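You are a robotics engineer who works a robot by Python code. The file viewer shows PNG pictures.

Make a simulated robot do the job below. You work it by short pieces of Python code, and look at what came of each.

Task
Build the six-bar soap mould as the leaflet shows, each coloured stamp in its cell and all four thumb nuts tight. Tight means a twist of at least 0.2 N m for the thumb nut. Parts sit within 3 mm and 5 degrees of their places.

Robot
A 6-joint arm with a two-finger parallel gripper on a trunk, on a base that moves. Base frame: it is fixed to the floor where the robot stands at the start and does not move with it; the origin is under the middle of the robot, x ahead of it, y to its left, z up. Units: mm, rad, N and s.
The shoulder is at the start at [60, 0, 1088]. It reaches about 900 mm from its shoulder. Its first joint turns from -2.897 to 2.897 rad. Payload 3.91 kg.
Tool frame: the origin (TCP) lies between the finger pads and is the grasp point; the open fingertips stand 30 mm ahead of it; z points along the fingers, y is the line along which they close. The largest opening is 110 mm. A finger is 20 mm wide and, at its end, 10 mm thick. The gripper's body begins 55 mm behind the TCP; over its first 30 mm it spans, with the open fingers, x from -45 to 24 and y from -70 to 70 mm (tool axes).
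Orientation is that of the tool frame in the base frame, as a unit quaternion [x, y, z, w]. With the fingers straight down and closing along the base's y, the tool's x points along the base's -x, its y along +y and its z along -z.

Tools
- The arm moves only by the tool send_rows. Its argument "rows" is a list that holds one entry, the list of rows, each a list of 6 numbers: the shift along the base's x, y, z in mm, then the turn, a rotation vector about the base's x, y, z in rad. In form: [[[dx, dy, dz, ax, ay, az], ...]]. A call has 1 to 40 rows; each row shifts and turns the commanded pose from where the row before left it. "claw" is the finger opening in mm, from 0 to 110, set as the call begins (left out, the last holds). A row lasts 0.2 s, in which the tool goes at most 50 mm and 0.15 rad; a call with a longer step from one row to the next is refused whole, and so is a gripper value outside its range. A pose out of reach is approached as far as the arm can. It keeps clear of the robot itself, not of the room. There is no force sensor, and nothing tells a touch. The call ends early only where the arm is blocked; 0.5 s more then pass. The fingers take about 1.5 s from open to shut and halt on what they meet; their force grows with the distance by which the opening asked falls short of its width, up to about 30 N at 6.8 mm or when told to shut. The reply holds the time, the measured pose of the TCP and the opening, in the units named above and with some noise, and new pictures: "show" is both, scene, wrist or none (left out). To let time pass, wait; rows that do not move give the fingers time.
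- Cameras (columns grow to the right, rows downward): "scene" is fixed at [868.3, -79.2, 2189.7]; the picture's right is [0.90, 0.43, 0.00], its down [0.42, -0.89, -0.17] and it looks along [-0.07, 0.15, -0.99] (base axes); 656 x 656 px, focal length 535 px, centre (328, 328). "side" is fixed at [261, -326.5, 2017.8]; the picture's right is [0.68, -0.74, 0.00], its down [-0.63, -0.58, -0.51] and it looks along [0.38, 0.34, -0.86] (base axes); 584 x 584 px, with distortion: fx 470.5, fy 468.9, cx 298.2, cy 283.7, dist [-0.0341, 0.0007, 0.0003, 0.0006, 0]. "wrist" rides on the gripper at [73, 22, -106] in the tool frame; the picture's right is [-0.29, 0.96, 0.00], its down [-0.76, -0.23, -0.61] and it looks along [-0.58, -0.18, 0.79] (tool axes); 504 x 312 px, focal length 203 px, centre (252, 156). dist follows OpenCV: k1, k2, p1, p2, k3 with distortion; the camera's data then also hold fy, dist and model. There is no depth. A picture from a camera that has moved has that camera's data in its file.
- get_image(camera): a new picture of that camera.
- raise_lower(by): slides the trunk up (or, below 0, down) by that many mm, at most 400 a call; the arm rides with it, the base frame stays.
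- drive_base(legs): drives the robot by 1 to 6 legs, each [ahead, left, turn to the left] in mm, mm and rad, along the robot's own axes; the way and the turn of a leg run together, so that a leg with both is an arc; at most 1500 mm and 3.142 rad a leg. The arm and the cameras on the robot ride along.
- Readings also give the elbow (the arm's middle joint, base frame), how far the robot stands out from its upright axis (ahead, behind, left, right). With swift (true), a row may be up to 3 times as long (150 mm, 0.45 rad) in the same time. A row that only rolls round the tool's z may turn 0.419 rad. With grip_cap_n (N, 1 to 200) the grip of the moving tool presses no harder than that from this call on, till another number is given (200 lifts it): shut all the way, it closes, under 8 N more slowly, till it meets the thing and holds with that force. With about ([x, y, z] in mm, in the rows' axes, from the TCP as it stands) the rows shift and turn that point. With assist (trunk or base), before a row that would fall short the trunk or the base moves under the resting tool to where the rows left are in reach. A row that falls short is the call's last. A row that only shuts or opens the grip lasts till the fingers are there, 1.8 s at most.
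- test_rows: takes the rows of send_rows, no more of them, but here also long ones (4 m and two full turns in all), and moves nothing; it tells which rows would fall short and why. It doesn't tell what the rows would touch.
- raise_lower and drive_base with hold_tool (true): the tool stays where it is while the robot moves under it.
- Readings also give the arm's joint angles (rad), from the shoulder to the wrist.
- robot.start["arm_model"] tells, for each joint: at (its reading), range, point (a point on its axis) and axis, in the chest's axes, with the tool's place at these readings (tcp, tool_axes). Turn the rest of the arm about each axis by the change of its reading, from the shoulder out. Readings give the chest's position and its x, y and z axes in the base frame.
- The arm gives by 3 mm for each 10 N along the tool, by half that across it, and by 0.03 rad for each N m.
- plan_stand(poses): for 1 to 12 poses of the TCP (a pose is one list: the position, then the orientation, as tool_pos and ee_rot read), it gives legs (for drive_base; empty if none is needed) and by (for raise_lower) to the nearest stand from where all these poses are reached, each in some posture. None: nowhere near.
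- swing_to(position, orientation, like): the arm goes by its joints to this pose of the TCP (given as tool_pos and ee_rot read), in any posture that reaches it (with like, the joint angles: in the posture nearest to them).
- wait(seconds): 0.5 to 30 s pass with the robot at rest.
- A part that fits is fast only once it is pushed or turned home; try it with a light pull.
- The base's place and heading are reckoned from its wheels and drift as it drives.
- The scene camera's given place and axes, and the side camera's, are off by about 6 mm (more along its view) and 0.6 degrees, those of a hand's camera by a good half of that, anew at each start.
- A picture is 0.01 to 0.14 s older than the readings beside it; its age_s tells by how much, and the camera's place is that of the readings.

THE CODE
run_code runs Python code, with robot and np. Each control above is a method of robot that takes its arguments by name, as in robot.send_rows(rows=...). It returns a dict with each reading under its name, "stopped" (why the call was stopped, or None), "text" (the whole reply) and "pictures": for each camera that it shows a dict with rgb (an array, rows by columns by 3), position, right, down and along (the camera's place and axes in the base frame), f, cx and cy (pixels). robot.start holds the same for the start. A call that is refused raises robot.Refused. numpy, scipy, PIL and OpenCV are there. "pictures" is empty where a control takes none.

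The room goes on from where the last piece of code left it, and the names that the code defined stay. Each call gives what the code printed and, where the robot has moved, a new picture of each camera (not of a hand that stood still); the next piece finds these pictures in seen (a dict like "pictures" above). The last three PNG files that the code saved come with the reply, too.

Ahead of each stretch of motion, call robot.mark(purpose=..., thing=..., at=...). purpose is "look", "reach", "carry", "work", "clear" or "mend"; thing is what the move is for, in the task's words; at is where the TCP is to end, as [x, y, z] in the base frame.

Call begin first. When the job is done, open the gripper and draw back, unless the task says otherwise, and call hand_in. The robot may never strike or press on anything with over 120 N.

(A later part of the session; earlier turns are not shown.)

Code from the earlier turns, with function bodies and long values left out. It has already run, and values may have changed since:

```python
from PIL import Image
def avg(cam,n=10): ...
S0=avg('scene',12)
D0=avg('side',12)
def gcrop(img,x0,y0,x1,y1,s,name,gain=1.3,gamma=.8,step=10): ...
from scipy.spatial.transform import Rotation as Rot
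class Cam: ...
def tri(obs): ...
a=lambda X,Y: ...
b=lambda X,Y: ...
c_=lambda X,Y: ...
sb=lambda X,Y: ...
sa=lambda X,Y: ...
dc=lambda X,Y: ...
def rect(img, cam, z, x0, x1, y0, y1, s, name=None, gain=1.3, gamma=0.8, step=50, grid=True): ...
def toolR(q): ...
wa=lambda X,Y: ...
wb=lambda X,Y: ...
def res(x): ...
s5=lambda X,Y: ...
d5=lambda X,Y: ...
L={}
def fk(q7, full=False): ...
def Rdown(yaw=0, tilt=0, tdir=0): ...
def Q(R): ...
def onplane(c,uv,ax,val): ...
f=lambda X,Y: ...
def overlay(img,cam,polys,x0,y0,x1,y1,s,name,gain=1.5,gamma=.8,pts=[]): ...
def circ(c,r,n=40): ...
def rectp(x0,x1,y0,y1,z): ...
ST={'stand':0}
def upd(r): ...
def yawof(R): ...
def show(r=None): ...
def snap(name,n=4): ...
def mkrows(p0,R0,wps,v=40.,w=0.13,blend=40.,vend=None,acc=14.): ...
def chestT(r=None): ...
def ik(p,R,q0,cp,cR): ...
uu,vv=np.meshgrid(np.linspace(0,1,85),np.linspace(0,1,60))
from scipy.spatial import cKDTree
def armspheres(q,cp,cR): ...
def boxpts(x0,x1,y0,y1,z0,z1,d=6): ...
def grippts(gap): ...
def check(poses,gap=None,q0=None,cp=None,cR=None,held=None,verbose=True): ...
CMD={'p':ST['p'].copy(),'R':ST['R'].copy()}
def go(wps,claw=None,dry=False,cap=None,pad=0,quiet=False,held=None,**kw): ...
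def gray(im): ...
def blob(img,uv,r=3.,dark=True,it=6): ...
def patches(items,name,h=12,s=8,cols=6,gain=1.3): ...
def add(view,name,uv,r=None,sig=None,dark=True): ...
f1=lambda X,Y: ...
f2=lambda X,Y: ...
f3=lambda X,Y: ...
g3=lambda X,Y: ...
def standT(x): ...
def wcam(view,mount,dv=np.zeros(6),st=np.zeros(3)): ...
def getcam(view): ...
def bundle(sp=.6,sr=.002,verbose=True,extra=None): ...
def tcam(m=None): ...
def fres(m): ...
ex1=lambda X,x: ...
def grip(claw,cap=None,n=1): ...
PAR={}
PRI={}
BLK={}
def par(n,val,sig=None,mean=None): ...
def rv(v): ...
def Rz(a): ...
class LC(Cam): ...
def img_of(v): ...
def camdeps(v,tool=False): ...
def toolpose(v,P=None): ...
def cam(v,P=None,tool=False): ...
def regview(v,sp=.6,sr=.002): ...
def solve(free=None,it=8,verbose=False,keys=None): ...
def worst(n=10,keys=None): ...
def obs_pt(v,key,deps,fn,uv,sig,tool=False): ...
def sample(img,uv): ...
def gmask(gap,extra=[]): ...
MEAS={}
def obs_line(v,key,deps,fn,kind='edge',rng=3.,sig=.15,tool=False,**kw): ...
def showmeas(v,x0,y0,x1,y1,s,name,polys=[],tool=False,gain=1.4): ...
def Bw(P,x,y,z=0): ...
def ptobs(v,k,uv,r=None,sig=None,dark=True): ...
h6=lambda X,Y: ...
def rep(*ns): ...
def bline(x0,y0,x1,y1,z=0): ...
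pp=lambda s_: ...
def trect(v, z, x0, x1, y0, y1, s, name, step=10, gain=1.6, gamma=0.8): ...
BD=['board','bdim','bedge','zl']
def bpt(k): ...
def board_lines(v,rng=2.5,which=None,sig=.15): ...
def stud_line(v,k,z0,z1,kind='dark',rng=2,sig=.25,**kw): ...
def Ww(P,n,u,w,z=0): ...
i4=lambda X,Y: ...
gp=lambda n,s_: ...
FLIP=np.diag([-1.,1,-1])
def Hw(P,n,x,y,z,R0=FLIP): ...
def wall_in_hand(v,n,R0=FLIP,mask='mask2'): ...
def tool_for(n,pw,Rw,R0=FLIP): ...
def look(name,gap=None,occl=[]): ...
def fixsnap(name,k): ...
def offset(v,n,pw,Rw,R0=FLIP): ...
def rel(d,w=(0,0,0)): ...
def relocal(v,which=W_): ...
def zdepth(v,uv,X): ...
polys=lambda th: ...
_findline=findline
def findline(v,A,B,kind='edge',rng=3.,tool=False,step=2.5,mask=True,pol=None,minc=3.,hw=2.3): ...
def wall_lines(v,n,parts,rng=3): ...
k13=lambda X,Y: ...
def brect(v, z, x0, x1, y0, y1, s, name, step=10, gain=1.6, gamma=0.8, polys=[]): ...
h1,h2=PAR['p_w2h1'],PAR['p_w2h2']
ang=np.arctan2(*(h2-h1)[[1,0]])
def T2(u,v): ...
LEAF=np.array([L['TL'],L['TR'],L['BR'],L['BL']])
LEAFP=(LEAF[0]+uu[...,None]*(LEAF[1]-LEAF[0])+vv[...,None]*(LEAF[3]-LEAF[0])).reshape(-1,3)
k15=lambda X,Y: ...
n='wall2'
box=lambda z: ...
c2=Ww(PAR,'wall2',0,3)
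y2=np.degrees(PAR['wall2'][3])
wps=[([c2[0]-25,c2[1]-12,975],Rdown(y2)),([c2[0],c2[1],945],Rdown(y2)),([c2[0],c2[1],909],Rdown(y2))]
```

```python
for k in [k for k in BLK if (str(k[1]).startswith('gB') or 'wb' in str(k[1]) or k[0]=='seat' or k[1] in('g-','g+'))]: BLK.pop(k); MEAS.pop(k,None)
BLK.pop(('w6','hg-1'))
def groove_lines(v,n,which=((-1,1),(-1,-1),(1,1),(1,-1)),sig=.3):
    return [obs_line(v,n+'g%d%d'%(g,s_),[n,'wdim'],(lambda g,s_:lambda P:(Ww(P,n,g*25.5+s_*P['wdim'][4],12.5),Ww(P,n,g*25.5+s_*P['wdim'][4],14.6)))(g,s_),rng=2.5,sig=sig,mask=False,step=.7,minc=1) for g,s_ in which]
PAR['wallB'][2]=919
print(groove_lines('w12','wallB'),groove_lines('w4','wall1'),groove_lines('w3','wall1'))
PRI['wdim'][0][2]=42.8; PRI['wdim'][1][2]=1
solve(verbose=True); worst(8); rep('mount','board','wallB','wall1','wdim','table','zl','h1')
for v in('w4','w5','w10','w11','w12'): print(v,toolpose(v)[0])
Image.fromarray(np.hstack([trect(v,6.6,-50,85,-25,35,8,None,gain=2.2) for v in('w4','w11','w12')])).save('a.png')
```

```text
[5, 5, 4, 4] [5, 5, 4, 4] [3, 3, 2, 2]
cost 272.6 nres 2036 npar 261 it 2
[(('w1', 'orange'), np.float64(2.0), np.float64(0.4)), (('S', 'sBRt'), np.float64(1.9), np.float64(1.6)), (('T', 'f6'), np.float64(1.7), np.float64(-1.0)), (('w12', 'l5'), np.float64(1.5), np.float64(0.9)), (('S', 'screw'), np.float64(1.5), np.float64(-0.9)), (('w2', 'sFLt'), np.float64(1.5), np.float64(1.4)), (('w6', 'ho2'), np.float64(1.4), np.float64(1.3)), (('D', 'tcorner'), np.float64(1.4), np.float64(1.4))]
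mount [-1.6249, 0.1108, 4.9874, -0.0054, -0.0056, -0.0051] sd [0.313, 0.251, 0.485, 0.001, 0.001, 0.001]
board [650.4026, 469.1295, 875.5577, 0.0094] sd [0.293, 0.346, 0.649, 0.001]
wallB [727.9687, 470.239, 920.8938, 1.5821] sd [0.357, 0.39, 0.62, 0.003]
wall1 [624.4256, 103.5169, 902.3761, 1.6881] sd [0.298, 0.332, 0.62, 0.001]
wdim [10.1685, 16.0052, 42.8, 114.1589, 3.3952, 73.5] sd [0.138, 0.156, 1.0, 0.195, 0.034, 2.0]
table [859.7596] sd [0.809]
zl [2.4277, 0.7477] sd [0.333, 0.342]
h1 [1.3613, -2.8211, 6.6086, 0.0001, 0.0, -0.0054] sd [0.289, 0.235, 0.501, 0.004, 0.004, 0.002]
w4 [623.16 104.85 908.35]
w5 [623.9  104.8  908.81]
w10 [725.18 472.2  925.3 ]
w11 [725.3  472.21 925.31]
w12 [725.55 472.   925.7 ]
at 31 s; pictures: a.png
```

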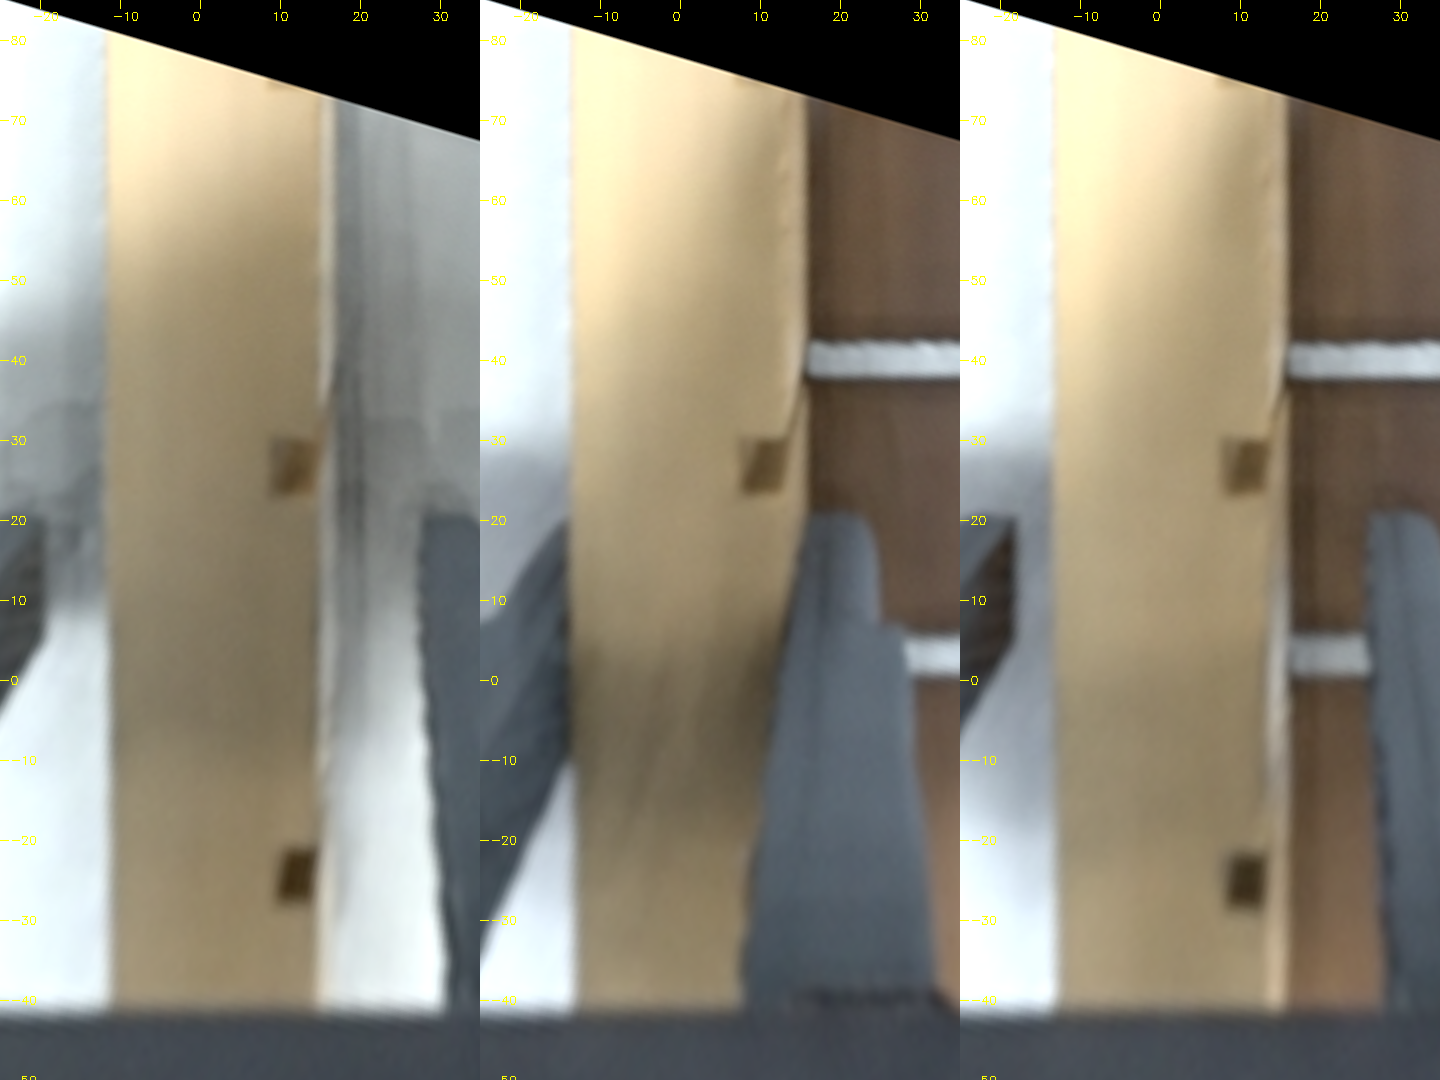

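```python
par('rib',[2.8,2.0,0.15],[2,3,.3])  # half width, height, blur bias px
def obs_line_b(v,key,deps,fn,outward,biasname,bi,sig=.15,rng=2.5,**kw):
    A,B=fn(PAR); uv=_findline(v,A,B,'edge',rng,**kw); BLK.pop((v,key),None); MEAS.pop((v,key),None)
    if len(uv)<2: return 0
    MEAS[v,key]=uv; tool=kw.get('tool',False); b=cam(v,tool=tool); rays=b.ray(uv)@b.R.T; rays/=rays[:,2:]; sg=sig*np.sqrt(max(1,len(uv)/3))
    nrm=np.cross(b.R@(A-b.p),b.R@(B-b.p)); sgn=np.sign(nrm@(b.R@((A+B)/2+outward-b.p)))
    def f(P):
        c=cam(v,P,tool); A,B=fn(P); nrm=np.cross(c.R@(A-c.p),c.R@(B-c.p)); return (rays@nrm/np.hypot(nrm[0],nrm[1])*c.fx-sgn*P[biasname][bi])/sg
    BLK[v,key]=(list(dict.fromkeys(camdeps(v,tool)+deps+[biasname])),f); return len(uv)
RIBS={'cx1':(0,1,-57,-8),'cx2':(0,1,8,57),'cx3':(0,-1,-57,-8),'cx4':(0,-1,8,57),'cy1':(1,0,-69,-33),'cy2':(1,0,-18,18),'cy3':(1,0,33,69)}
def rib_edges(v,which=None,rng=2.5):
    cb=Rz(-PAR['board'][3])@(cam(v).p-PAR['board'][:3]); n=0
    for k,(ax,c0,a0,a1) in RIBS.items():
        if which and k not in which: continue
        BLK.pop((v,k),None); MEAS.pop((v,k),None)
        for s_ in(1,-1):
            near=(cb[1-ax]-c0*25.5)*s_>3
            def fn(P,ax=ax,c0=c0,a0=a0,a1=a1,s_=s_,near=near):
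                o=c0*P['bdim'][0]+s_*P['rib'][0]; z=0 if near else P['rib'][1]
                return (Bw(P,a0,o,z),Bw(P,a1,o,z)) if ax==0 else (Bw(P,o,a0,z),Bw(P,o,a1,z))
            out=Rz(PAR['board'][3])@(np.array([0,s_,0.]) if ax==0 else np.array([s_,0,0.]))
            n+=obs_line_b(v,k+'%+d'%s_,['board','bdim','rib'],fn,out,'rib',2,rng=rng,minc=8)
    return n
for v in('w7','w8','w9','w10','w11','w12','w13'): print(v,rib_edges(v,None if v!='w13' else ['cx1','cx3','cx4','cy1','cy2']),end='; ')
solve(verbose=True); worst(8); rep('rib','mount','board','wallB','wall1','table','zl','bedge')
showmeas('w12',240,0,460,180,6,'a.png')
```

```text
w7 122; w8 228; w9 237; w10 297; w11 297; w12 282; w13 138; cost 427.6 nres 2843 npar 264 it 3
[(('w7', 'bFL'), np.float64(2.7), np.float64(2.1)), (('w1', 'orange'), np.float64(2.0), np.float64(0.4)), (('w2', 'sFLt'), np.float64(1.8), np.float64(1.8)), (('T', 'f6'), np.float64(1.7), np.float64(-1.0)), (('S', 'sBRt'), np.float64(1.6), np.float64(1.4)), (('D', 'sFLt'), np.float64(1.6), np.float64(-1.6)), (('S', 'screw'), np.float64(1.5), np.float64(-0.9)), (('w12', 'l5'), np.float64(1.5), np.float64(1.0))]
rib [2.2783, 0.1696, 0.5259] sd [0.036, 0.117, 0.038]
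mount [-1.7311, 0.0237, 4.9703, -0.006, -0.005, -0.0052] sd [0.311, 0.245, 0.484, 0.001, 0.001, 0.001]
board [650.3454, 469.1851, 877.6395, 0.0095] sd [0.292, 0.345, 0.574, 0.001]
wallB [727.9955, 470.275, 920.6552, 1.5824] sd [0.354, 0.386, 0.61, 0.003]
wall1 [624.3857, 103.5836, 902.355, 1.6881] sd [0.297, 0.331, 0.62, 0.001]
table [859.7143] sd [0.809]
zl [0.2209, -1.5417] sd [0.167, 0.122]
bedge [-111.527, 92.7904, 121.5223] sd [0.456, 1.143, 0.53]
at 31 s; pictures: a.png
```

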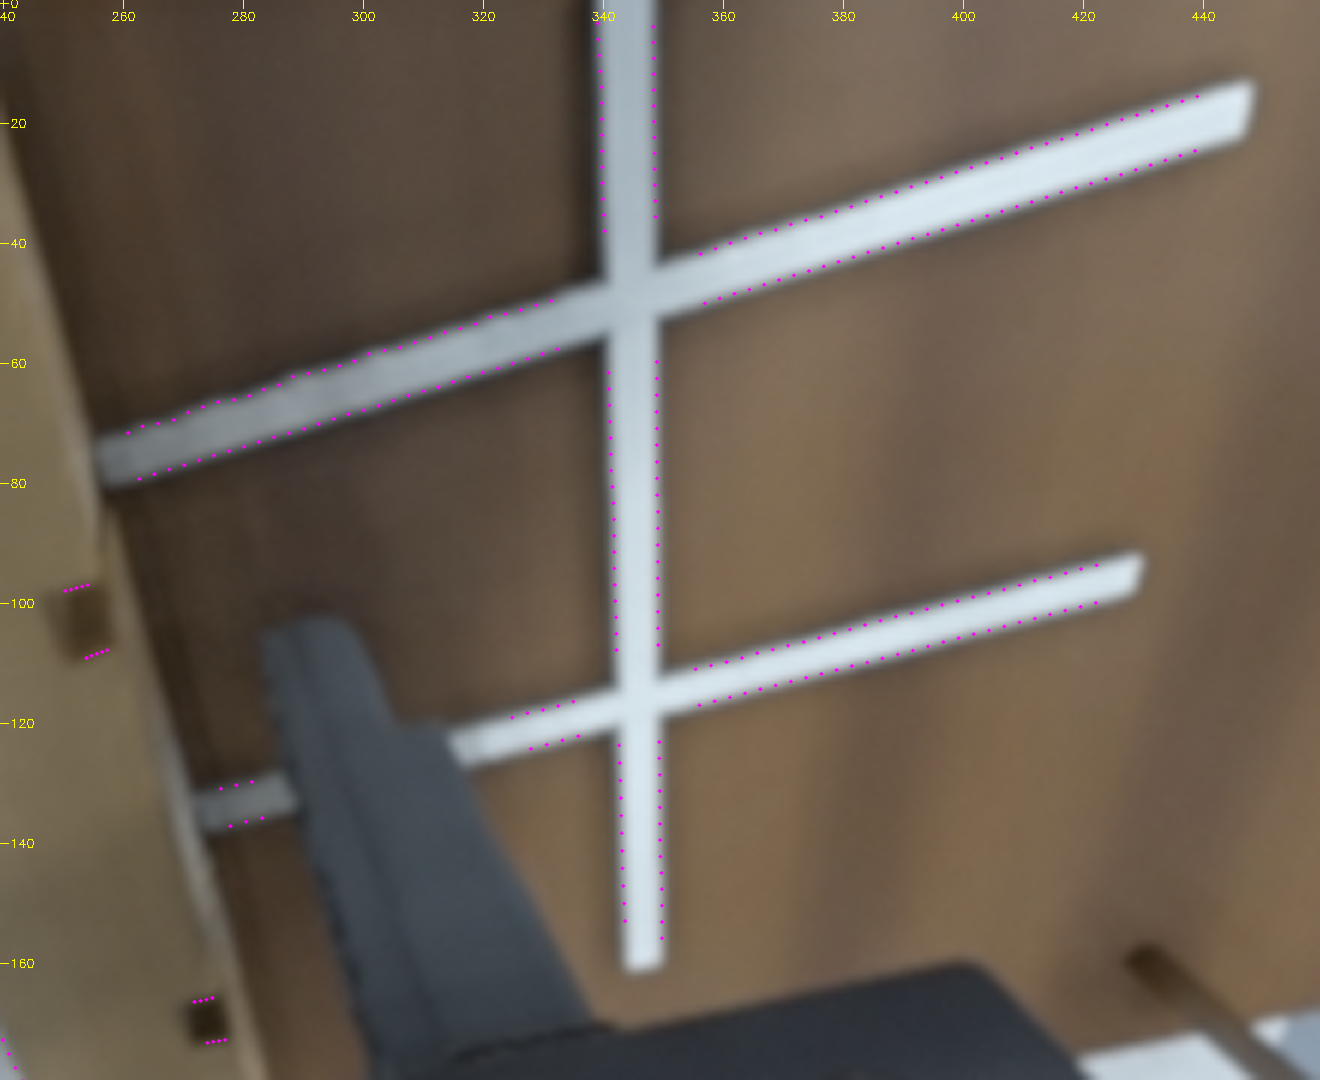

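```python
PRI['bdim'][0][3]=68; PRI['bdim'][1][3]=2; PRI['zl']=(np.array([.2,.2]),np.array([.1,.1]))
def label_edges(v,which=('lab','labL','labR')):
    z2=lambda P:P['zl'][1]; R_=Rz(PAR['board'][3])
    Ls={'lab':(bline(lambda P:P['label'][1],-41,lambda P:P['label'][1],41,z2),[1,0,0]),'labL':(bline(-107,lambda P:P['label'][2],-97,lambda P:P['label'][2],z2),[0,1,0]),'labR':(bline(-107,lambda P:-P['label'][2],-97,lambda P:-P['label'][2],z2),[0,-1,0])}
    return sum(obs_line_b(v,k,BD+['label'],Ls[k][0],R_@np.array(Ls[k][1],float),'rib',2,sig=.2,minc=8) for k in which)
for v in('w6','w7','w8','w9','w10','w11','w12','w13'): label_edges(v)
solve(verbose=True); worst(6); rep('rib','mount','board','bdim','label','wallB','wall2','table')
c2=Ww(PAR,'wall2',0,3); y2=np.degrees(PAR['wall2'][3])
go([([c2[0]-40,c2[1]-14,975],Rdown(y2)),([c2[0],c2[1],950],Rdown(y2)),([c2[0],c2[1],909],Rdown(y2))],v=28,blend=25)
look('w16')
trect('w16',6.6,-50,85,-40,40,8,'a.png',gain=2);
```

```text
cost 478.3 nres 2831 npar 264 it 3
[(('w7', 'bFL'), np.float64(2.3), np.float64(1.8)), (('w1', 'orange'), np.float64(2.0), np.float64(0.4)), (('S', 'sBRt'), np.float64(2.0), np.float64(1.7)), (('w6', 'labR'), np.float64(1.7), np.float64(1.7)), (('T', 'f6'), np.float64(1.7), np.float64(-1.0)), (('w13', 'labR'), np.float64(1.7), np.float64(1.7))]
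rib [2.2387, 0.5469, 0.4995] sd [0.035, 0.108, 0.038]
mount [-1.8014, -0.2488, 4.9506, -0.0078, -0.0047, -0.0053] sd [0.313, 0.244, 0.485, 0.001, 0.001, 0.001]
board [650.1916, 469.1691, 877.6842, 0.0102] sd [0.291, 0.346, 0.575, 0.001]
bdim [25.5733, 77.9614, 98.0109, 67.2081, 61.7761, 74.2242] sd [0.029, 0.045, 0.045, 0.438, 0.119, 0.171]
label [-110.0, -93.6463, 45.5872] sd [1000.0, 0.136, 0.084]
wallB [728.0448, 470.3466, 920.9037, 1.584] sd [0.355, 0.388, 0.612, 0.003]
wall2 [969.3725, -312.3409, 902.2587, 0.1784] sd [0.593, 0.465, 0.634, 0.002]
table [859.6352] sd [0.81]
t 34.6 pos [968.7, -308.6, 908.2] yaw 10.44 z-axis [-0.0038, -0.0024, -1.0] gap 56.3 stopped None q [0.372, 1.154, 0.0, 0.782, -0.002, 1.208, -0.555] base [328.8, -79.8, -0.007] chest z 1087.6
  err [-0.14  0.79 -0.8 ] [-0.0023, 0.0038, 0.0038]
at 35 s; pictures: scene, wrist, side, a.png
```

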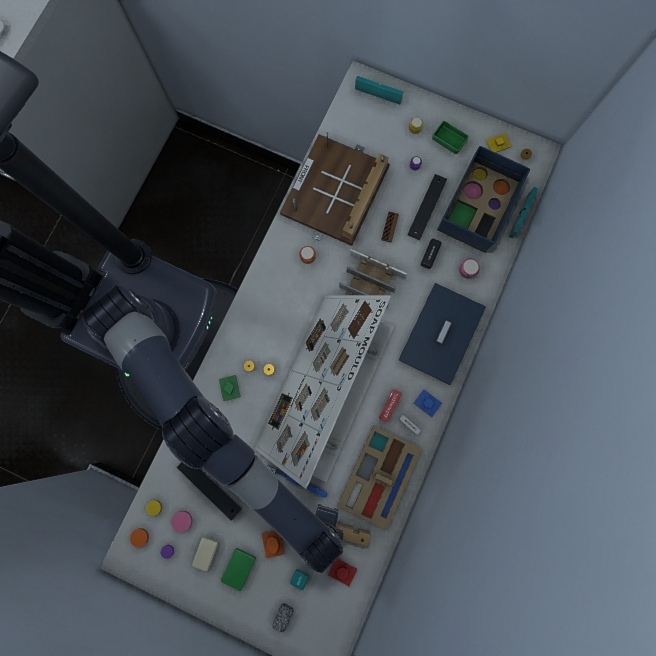

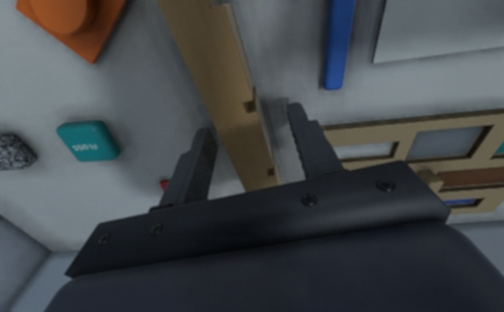

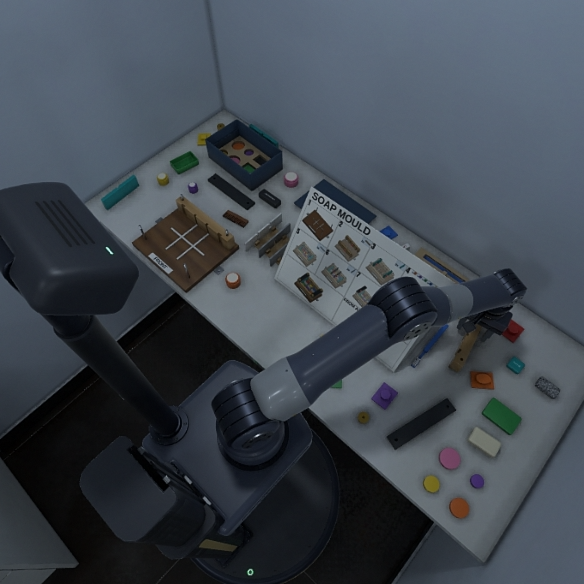

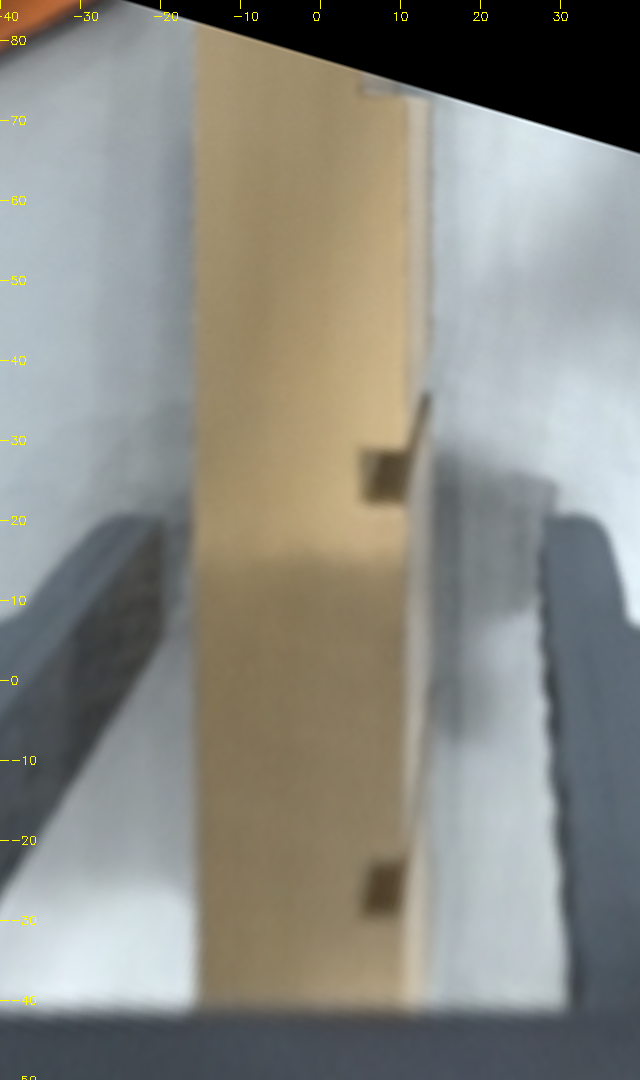

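```python
print(groove_lines('w16','wall2'),wall_lines('w16','wall2',['wo'],rng=6)); solve(free=['dv_w16','wall2','p_w2h1','p_w2h2']); print(groove_lines('w16','wall2'),wall_lines('w16','wall2',['wo'])); solve(free=['dv_w16','wall2','p_w2h1','p_w2h2'])
p4,R4=toolpose('w16'); h0=R4.T@(PAR['wall2'][:3]-p4); print(h0, np.round(Rot.from_matrix(R4.T@Rz(PAR['wall2'][3])@FLIP.T).as_rotvec(),4).tolist())
d=CMD['R']@np.array([0,-2.3,0]); r=upd(robot.send_rows(rows=[[[*d,0,0,0],[0]*6]],claw=0)); CMD['p']=CMD['p']+d; show()
if ST['gap']>28: grip(0)
look('w17')
par('h2',[h0[0],-2.9,h0[2],*Rot.from_matrix(R4.T@Rz(PAR['wall2'][3])@FLIP.T).as_rotvec()*[0,1,0]],[.5,.5,.5,.004,.003,.01])
tp,tR=tool_for('h2',Bw(PAR,-78,0,68+43+5),Rz(PAR['board'][3]-np.pi/2)); print(tp,yawof(tR))
wps=[([c2[0]-3,c2[1]-5,965],Rdown(y2)),([790,-365,1000],Rdown(0)),([625,-280,1010],Rdown(-35)),([600,100,1015],Rdown(-80)),([tp[0]+8,tp[1]-40,1012],Rdown(-89))]
go(wps,dry=True,blend=90,held=boxpts(-115,115,-13,13,6,50));
```

```text
[5, 5, 4, 4] {'wo': 77}
[5, 5, 4, 4] {'wo': 78}
[ 0.2  -5.29  5.75] [-0.0002, -0.0017, 0.0018]
t 35.2 pos [969.6, -310.6, 908.6] yaw 10.44 z-axis [-0.008, -0.0007, -1.0] gap 26.5 stopped None q [0.375, 1.157, 0.0, 0.773, -0.002, 1.215, -0.559] base [328.8, -79.8, -0.007] chest z 1087.6
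[575.1  468.19 999.43] -89.41750180460507
every row is in reach
n 31 ikerr 0.0 arm-leaf 35 grip-leaf 55 back 41 left 285 zmin 872.9 
 q min [-1.21  0.03  0.    0.78 -0.    0.88 -0.59] 
 q max [0.66 1.13 0.   2.22 0.   1.26 2.76] end [-1.21  0.8   0.    1.13 -0.    1.21  2.76]
at 35 s; pictures: scene, wrist, side
```

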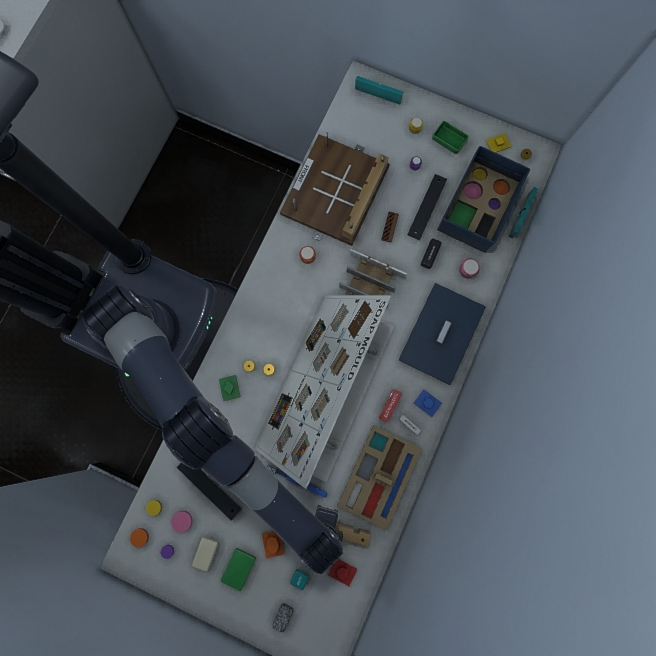

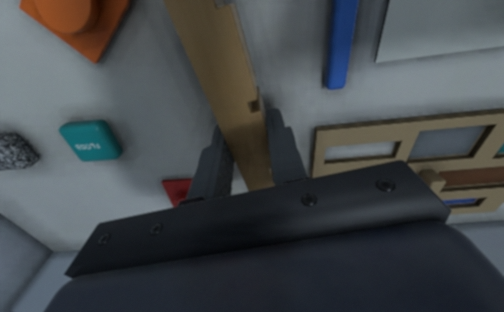

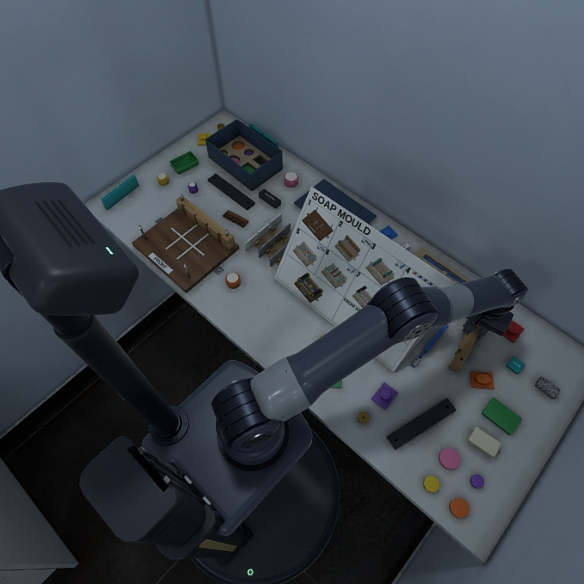

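```python
robot.mark(purpose='carry',thing='side wall',at=[575,468,926.5])
go(wps[:-1]+[([tp[0],tp[1]-60,1012],Rdown(-89)),(tp+[0,0,1],Rdown(yawof(tR)))],blend=90,v=42)
look('w18',occl=[boxpts(-116,100,-14.5,14.5,4,50,300)])
def bloc(v,which=None,lab=('lab','labL','labR')):
    board_lines(v,4,[k for k in RIBS if not which or k in which]); solve(free=['dv_'+v]); n=rib_edges(v,which,2); m=label_edges(v,lab) if lab else 0; solve(free=['dv_'+v]); return n,m
print(bloc('w18',lab=None))
def wall_held(v,n):
    o=wall_in_hand(v,n)
    return o,[obs_line(v,'hg%d'%s_,[n,'wdim'],(lambda s_:lambda P:(Hw(P,n,-25.5+s_*P['wdim'][4],12.6,0),Hw(P,n,-25.5+s_*P['wdim'][4],14.6,0)))(s_),rng=2.5,sig=.3,tool=True,mask=False,step=.7,minc=1) for s_ in(1,-1)]
print(wall_held('w17','h2'),wall_held('w18','h2'))
BLK['hc','h2']=(['h2','wdim'],lambda P:np.array([Hw(P,'h2',0,(P['wdim'][1]-P['wdim'][0])/2,-10)[1]/.3]))
solve(verbose=True); worst(6,keys=lambda k:k[0] in('w17','w18')); rep('h2','dv_w18','mount','board')
d,w=offset('w18','h2',Bw(PAR,-78,0,116),Rz(PAR['board'][3]-np.pi/2))
showmeas('w18',140,0,460,220,4.5,'a.png',polys=[[bpt('s'+k+'b')(PAR),bpt('s'+k+'t')(PAR)] for k in('BR',)])
im=fixsnap('S18','S'); pt,Rt=toolpose('w18'); its=[]
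for s_,k in((98,'sFRt'),(-98,'sFLt')):
    hh=pt+Rt@Hw(PAR,'h2',s_,0,0); uv=cam('S').proj(hh); ub=blob(im,uv,2); print('scene hole',cam('S').onz(ub,hh[2]),'model',hh,'stud',bpt(k)(PAR)); its.append((k,im,uv,ub))
patches(its,'b.png',h=20,s=10,cols=2)
```

```text
t 42.5 pos [575.0, 467.3, 1000.4] yaw -89.51 z-axis [-0.0028, -0.0, -1.0] gap 26.1 stopped None q [-1.243, 0.897, 0.0, 0.984, 0.003, 1.258, 2.801] base [328.8, -79.8, -0.007] chest z 1086.9
  err [-0.1  -0.89 -0.03] [-0.0, 0.0028, -0.0017]
(223, 0)
((49, 9), [5, 5]) ((49, 6), [5, 5])
cost 582.4 nres 3284 npar 282 it 3
[(('w18', 'ho2'), np.float64(1.5), np.float64(1.2)), (('w18', 'hg-1'), np.float64(1.0), np.float64(1.0)), (('w17', 'hg1'), np.float64(1.0), np.float64(-1.0)), (('w17', 'ho2'), np.float64(0.9), np.float64(-0.9)), (('w18', 'hg1'), np.float64(0.8), np.float64(0.8)), (('w17', 'hg-1'), np.float64(0.7), np.float64(-0.7))]
h2 [-0.1482, -2.8968, 5.6602, -0.0001, -0.0015, -0.0002] sd [0.239, 0.2, 0.415, 0.004, 0.003, 0.002]
dv_w18 [-0.5869, 0.84, -0.2397, 0.0015, 0.001, 0.001] sd [0.375, 0.426, 0.342, 0.002, 0.002, 0.001]
mount [-1.4015, -0.1791, 4.5407, -0.0076, -0.0046, -0.0046] sd [0.258, 0.222, 0.415, 0.001, 0.001, 0.001]
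board [650.3453, 468.6091, 878.2265, 0.0094] sd [0.242, 0.259, 0.502, 0.001]
to go [ 1.37 -1.11 -0.58] rot [0.0007, -0.0028, -0.001]
scene hole [572.46 370.38 994.88] model [572.01 370.98 994.88] stud [573.32 369.88 945.36]
scene hole [570.79 565.88 994.74] model [569.96 566.97 994.74] stud [571.47 565.87 945.36]
at 43 s; pictures: scene, wrist, side, a.png, b.png
```

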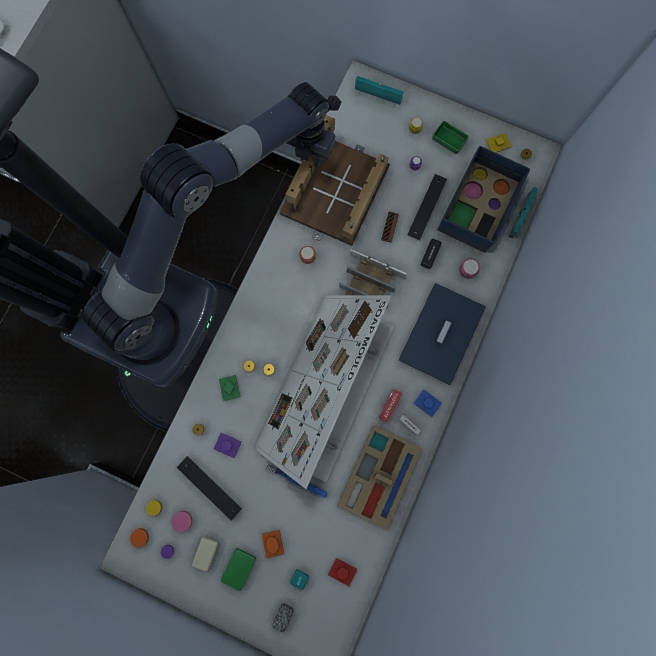

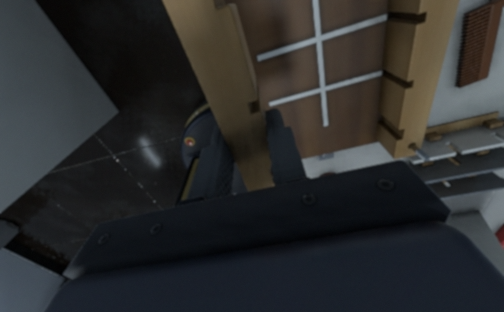

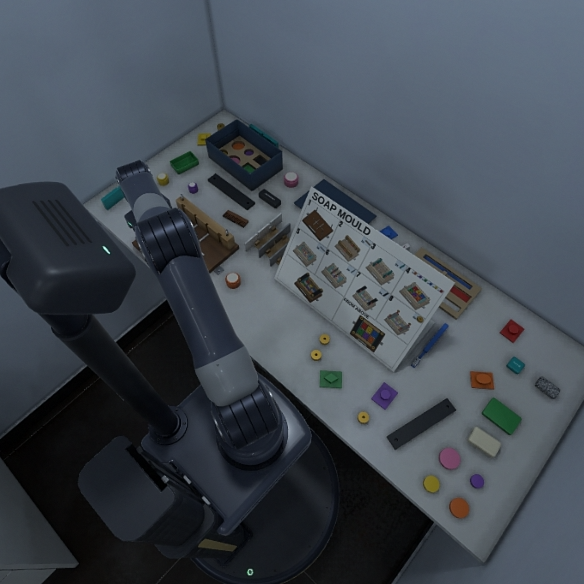

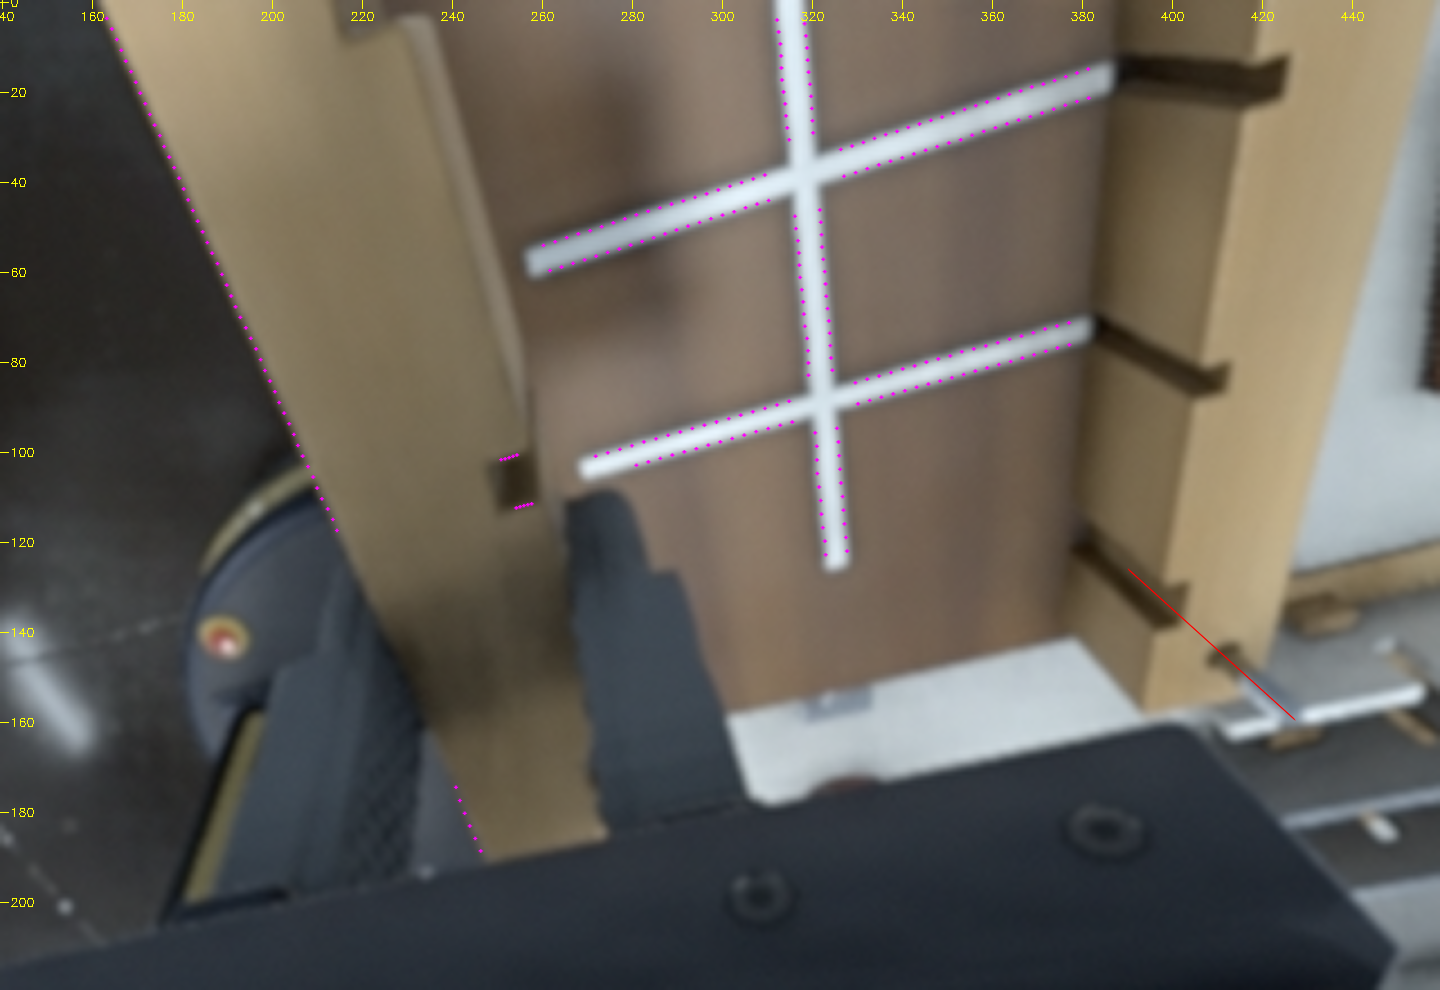

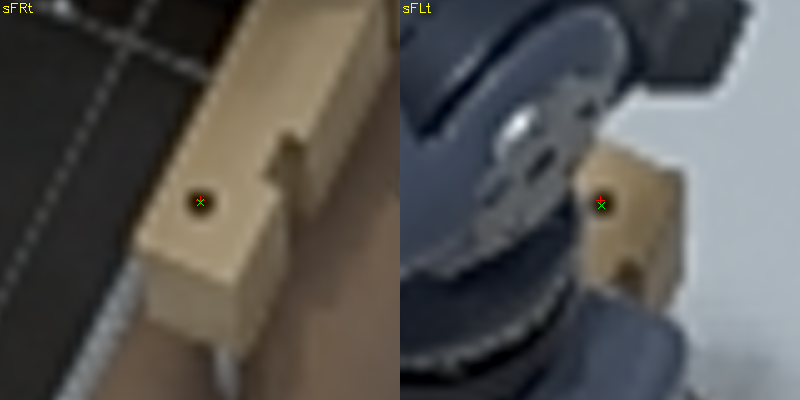

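```python
go([rel([1.,-.6,-1.5]),rel([1.,-.6,-16])],v=5,blend=1,vend=4)
look('w19',occl=[boxpts(-116,100,-14.5,14.5,4,50,300)])
print(bloc('w19',lab=None)); d,w=offset('w19','h2',Bw(PAR,-78,0,100),Rz(PAR['board'][3]-np.pi/2))
Image.fromarray(np.hstack([trect(v,5.7,-50,85,-25,25,6,None) for v in('w18','w19')])).save('a.png')
```

```text
t 43.7 pos [576.0, 466.7, 984.7] yaw -89.51 z-axis [-0.0028, -0.0, -1.0] gap 26.1 stopped None q [-1.239, 0.918, 0.0, 0.998, 0.005, 1.223, 2.796] base [328.8, -79.8, -0.007] chest z 1086.9
  err [-0.1  -0.89  0.27] [-0.0, 0.0028, -0.0017]
(234, 0)
to go [-0.9  -0.73 -0.14] rot [0.0012, -0.0045, -0.0015]
at 44 s; pictures: scene, wrist, side, a.png
```

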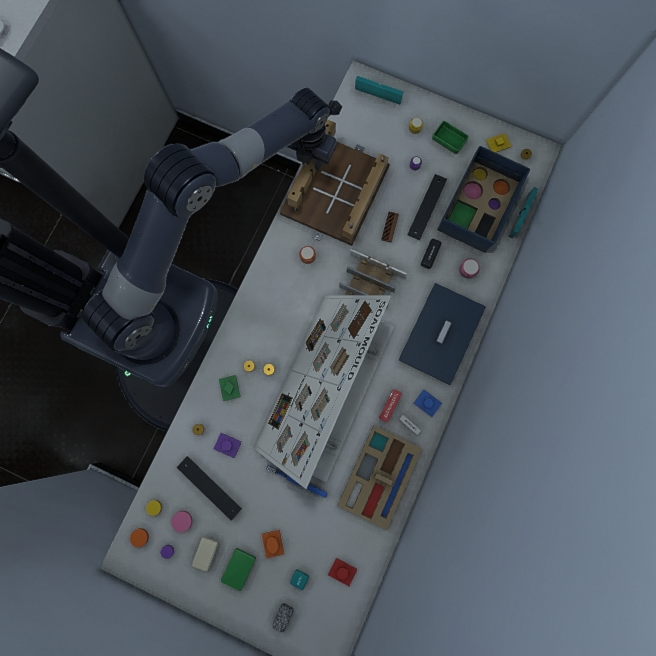

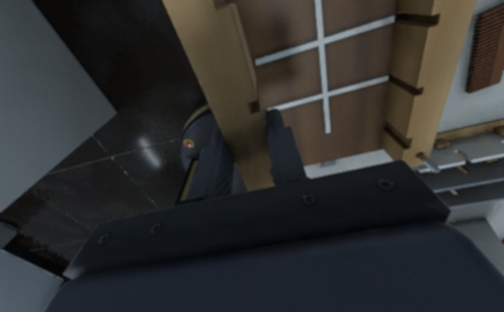

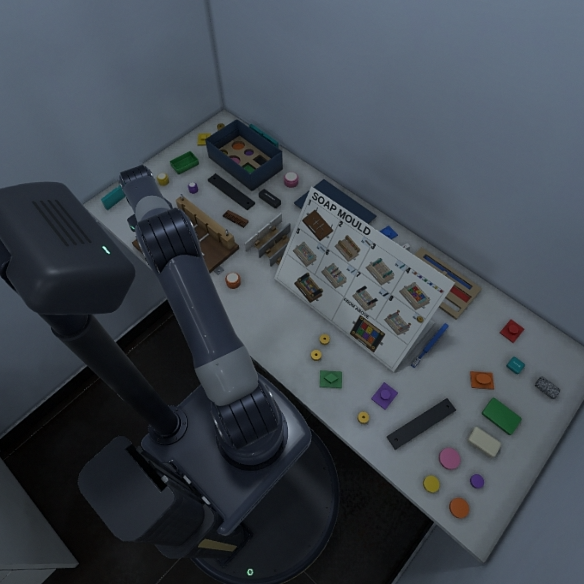

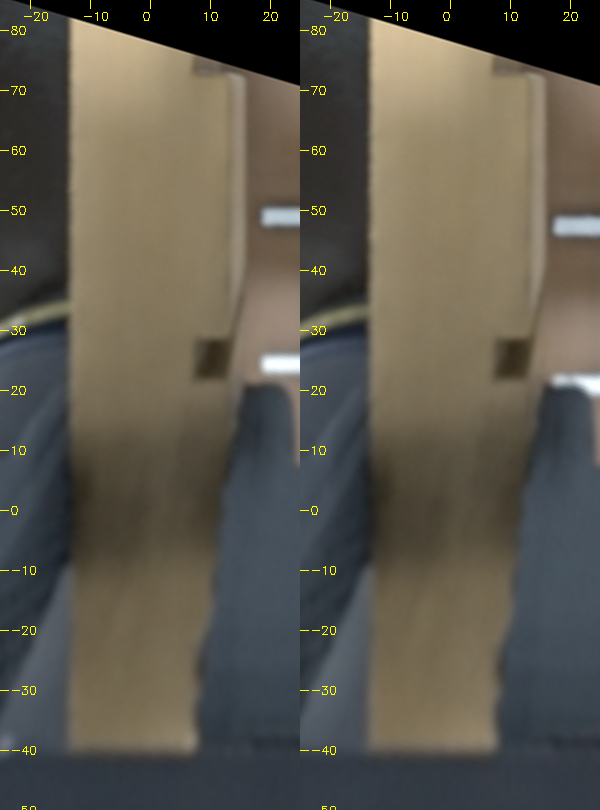

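```python
go([rel([-.7,-.4,-10]),rel([-.7,-.4,-57.8])],v=14,vend=4)
look('w20',occl=[boxpts(-116,100,-14.5,14.5,4,50,300)])
print(bloc('w20',['cx1','cx2','cx3','cx4','cy2','cy3','cy1'],lab=None)); d,w=offset('w20','h2',Bw(PAR,-78,0,43),Rz(PAR['board'][3]-np.pi/2))
if abs(d[2])<1.5:
    robot.mark(purpose='clear',thing='side wall',at=[575,467,1010])
    grip(50); look('w21')
```

```text
t 45.1 pos [576.3, 465.5, 927.1] yaw -89.51 z-axis [-0.0028, 0.0028, -1.0] gap 26.1 stopped None q [-1.239, 0.995, 0.0, 1.042, 0.003, 1.101, 2.796] base [328.8, -79.8, -0.007] chest z 1086.9
  err [ 0.9  -1.69  0.47] [0.0028, 0.0028, -0.0017]
(297, 0)
to go [-0.59 -0.07 -0.2 ] rot [-0.0027, -0.0039, -0.0017]
t 45.8 pos [576.7, 466.9, 927.8] yaw -89.51 z-axis [-0.0042, 0.0014, -1.0] gap 50.3 stopped None q [-1.239, 0.997, 0.0, 1.04, 0.003, 1.105, 2.796] base [328.8, -79.8, -0.007] chest z 1086.9
at 46 s; pictures: scene, wrist, side
```

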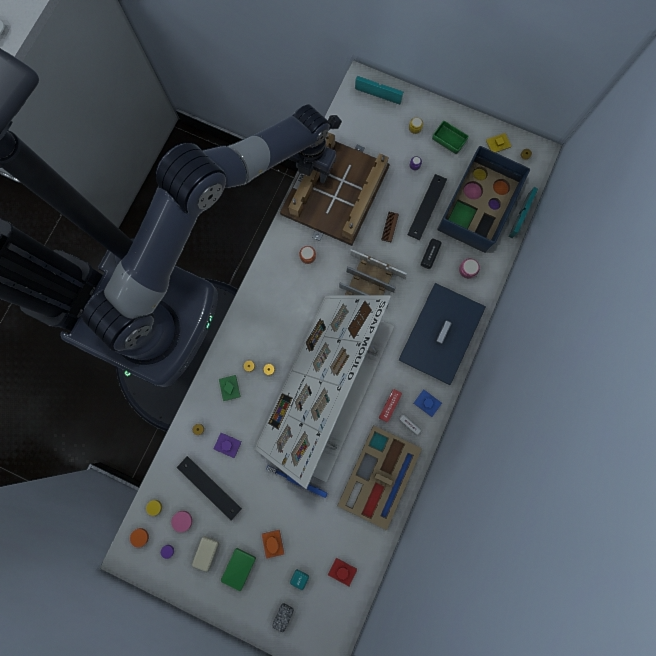

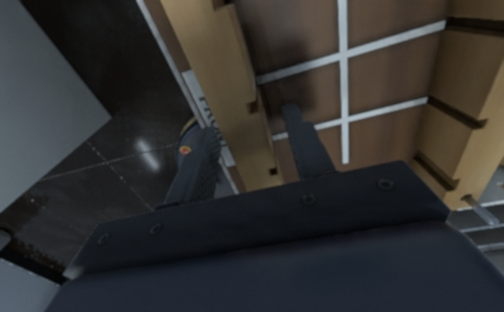

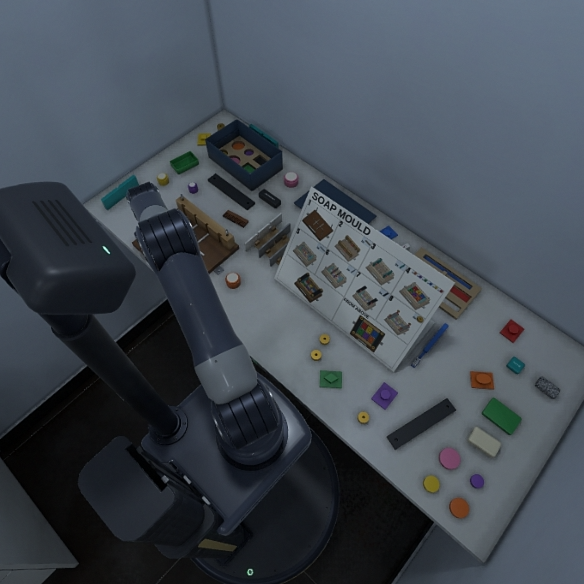

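```python
print(bloc('w21',lab=None))
par('wallF',[*Bw(PAR,-77.5,0,43),PAR['board'][3]-np.pi/2]); print(groove_lines('w21','wallF')); 
print(obs_line('w21','wFo',['wallF','wdim'],lambda P:(Ww(P,'wallF',-75,-P['wdim'][0]),Ww(P,'wallF',-20,-P['wdim'][0])),sig=.25),wall_lines('w21','wallF',['wi1','wi2']))
solve(free=['wallF']); 
def inboard(n): return Rz(-PAR['board'][3])@(PAR[n][:3]-PAR['board'][:3]),PAR[n][3]-PAR['board'][3]
print(inboard('wallF'),inboard('wallB'))
cS,cD=cam('S'),cam('D')
# vertical corner line of the room
def vline(c,uvs):
    d=c.ray(np.array(uvs,float))[:,:2]; d/=np.linalg.norm(d,axis=1,keepdims=True); return c.p[:2],d
p1,d1=vline(cS,[(500+392/6,20+740/6),(500+700/6,20+365/6),(500+930/6,20+100/6)]); p2,d2=vline(cD,[(170+373/7,740/7),(170+318/7,370/7),(170+268/7,20/7)])
for a_,b_ in zip(d1,d2):
    t=np.linalg.solve(np.c_[a_,-b_],p2-p1); print('corner',p1+t[0]*a_)
print('table corner',T2((500+376/6,20+752/6),(170+378/7,765/7)))
Image.fromarray(np.vstack([rect(S0['rgb'],cS,902.5,1040,1170,450,860,3.5,step=10),rect(S0['rgb'],cS,859.6,1040,1170,450,860,3.5,step=10)])).save('a.png')
Image.fromarray(np.vstack([rect(S0['rgb'],cS,937,1040,1120,450,860,3.5,step=10),rect(D0['rgb'],cD,937,1040,1120,450,860,3.5,step=10),rect(D0['rgb'],cD,902.5,1060,1150,450,860,3.5,step=10)])).save('b.png')
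Image.fromarray(np.hstack([rect(S0['rgb'],cS,902.5,510,720,720,870,4,step=10),rect(D0['rgb'],cD,902.5,510,720,720,870,4,step=10)])).save('c.png')
```

```text
(284, 0)
[5, 5, 4, 4]
42 {'wi1': 25, 'wi2': 11}
(array([-77.1 ,  -0.86,  42.16]), np.float64(-1.55467990543455)) (array([77.77,  0.41, 43.16]), np.float64(1.5737424790903018))
corner [1145.19  855.03]
corner [1141.6   848.52]
corner [1144.04  849.29]
table corner (array([1140.22,  846.36,  856.25]), [array([ 0.02, -0.29]), array([0.18, 0.1 ])])
at 46 s; pictures: a.png, b.png, c.png
```

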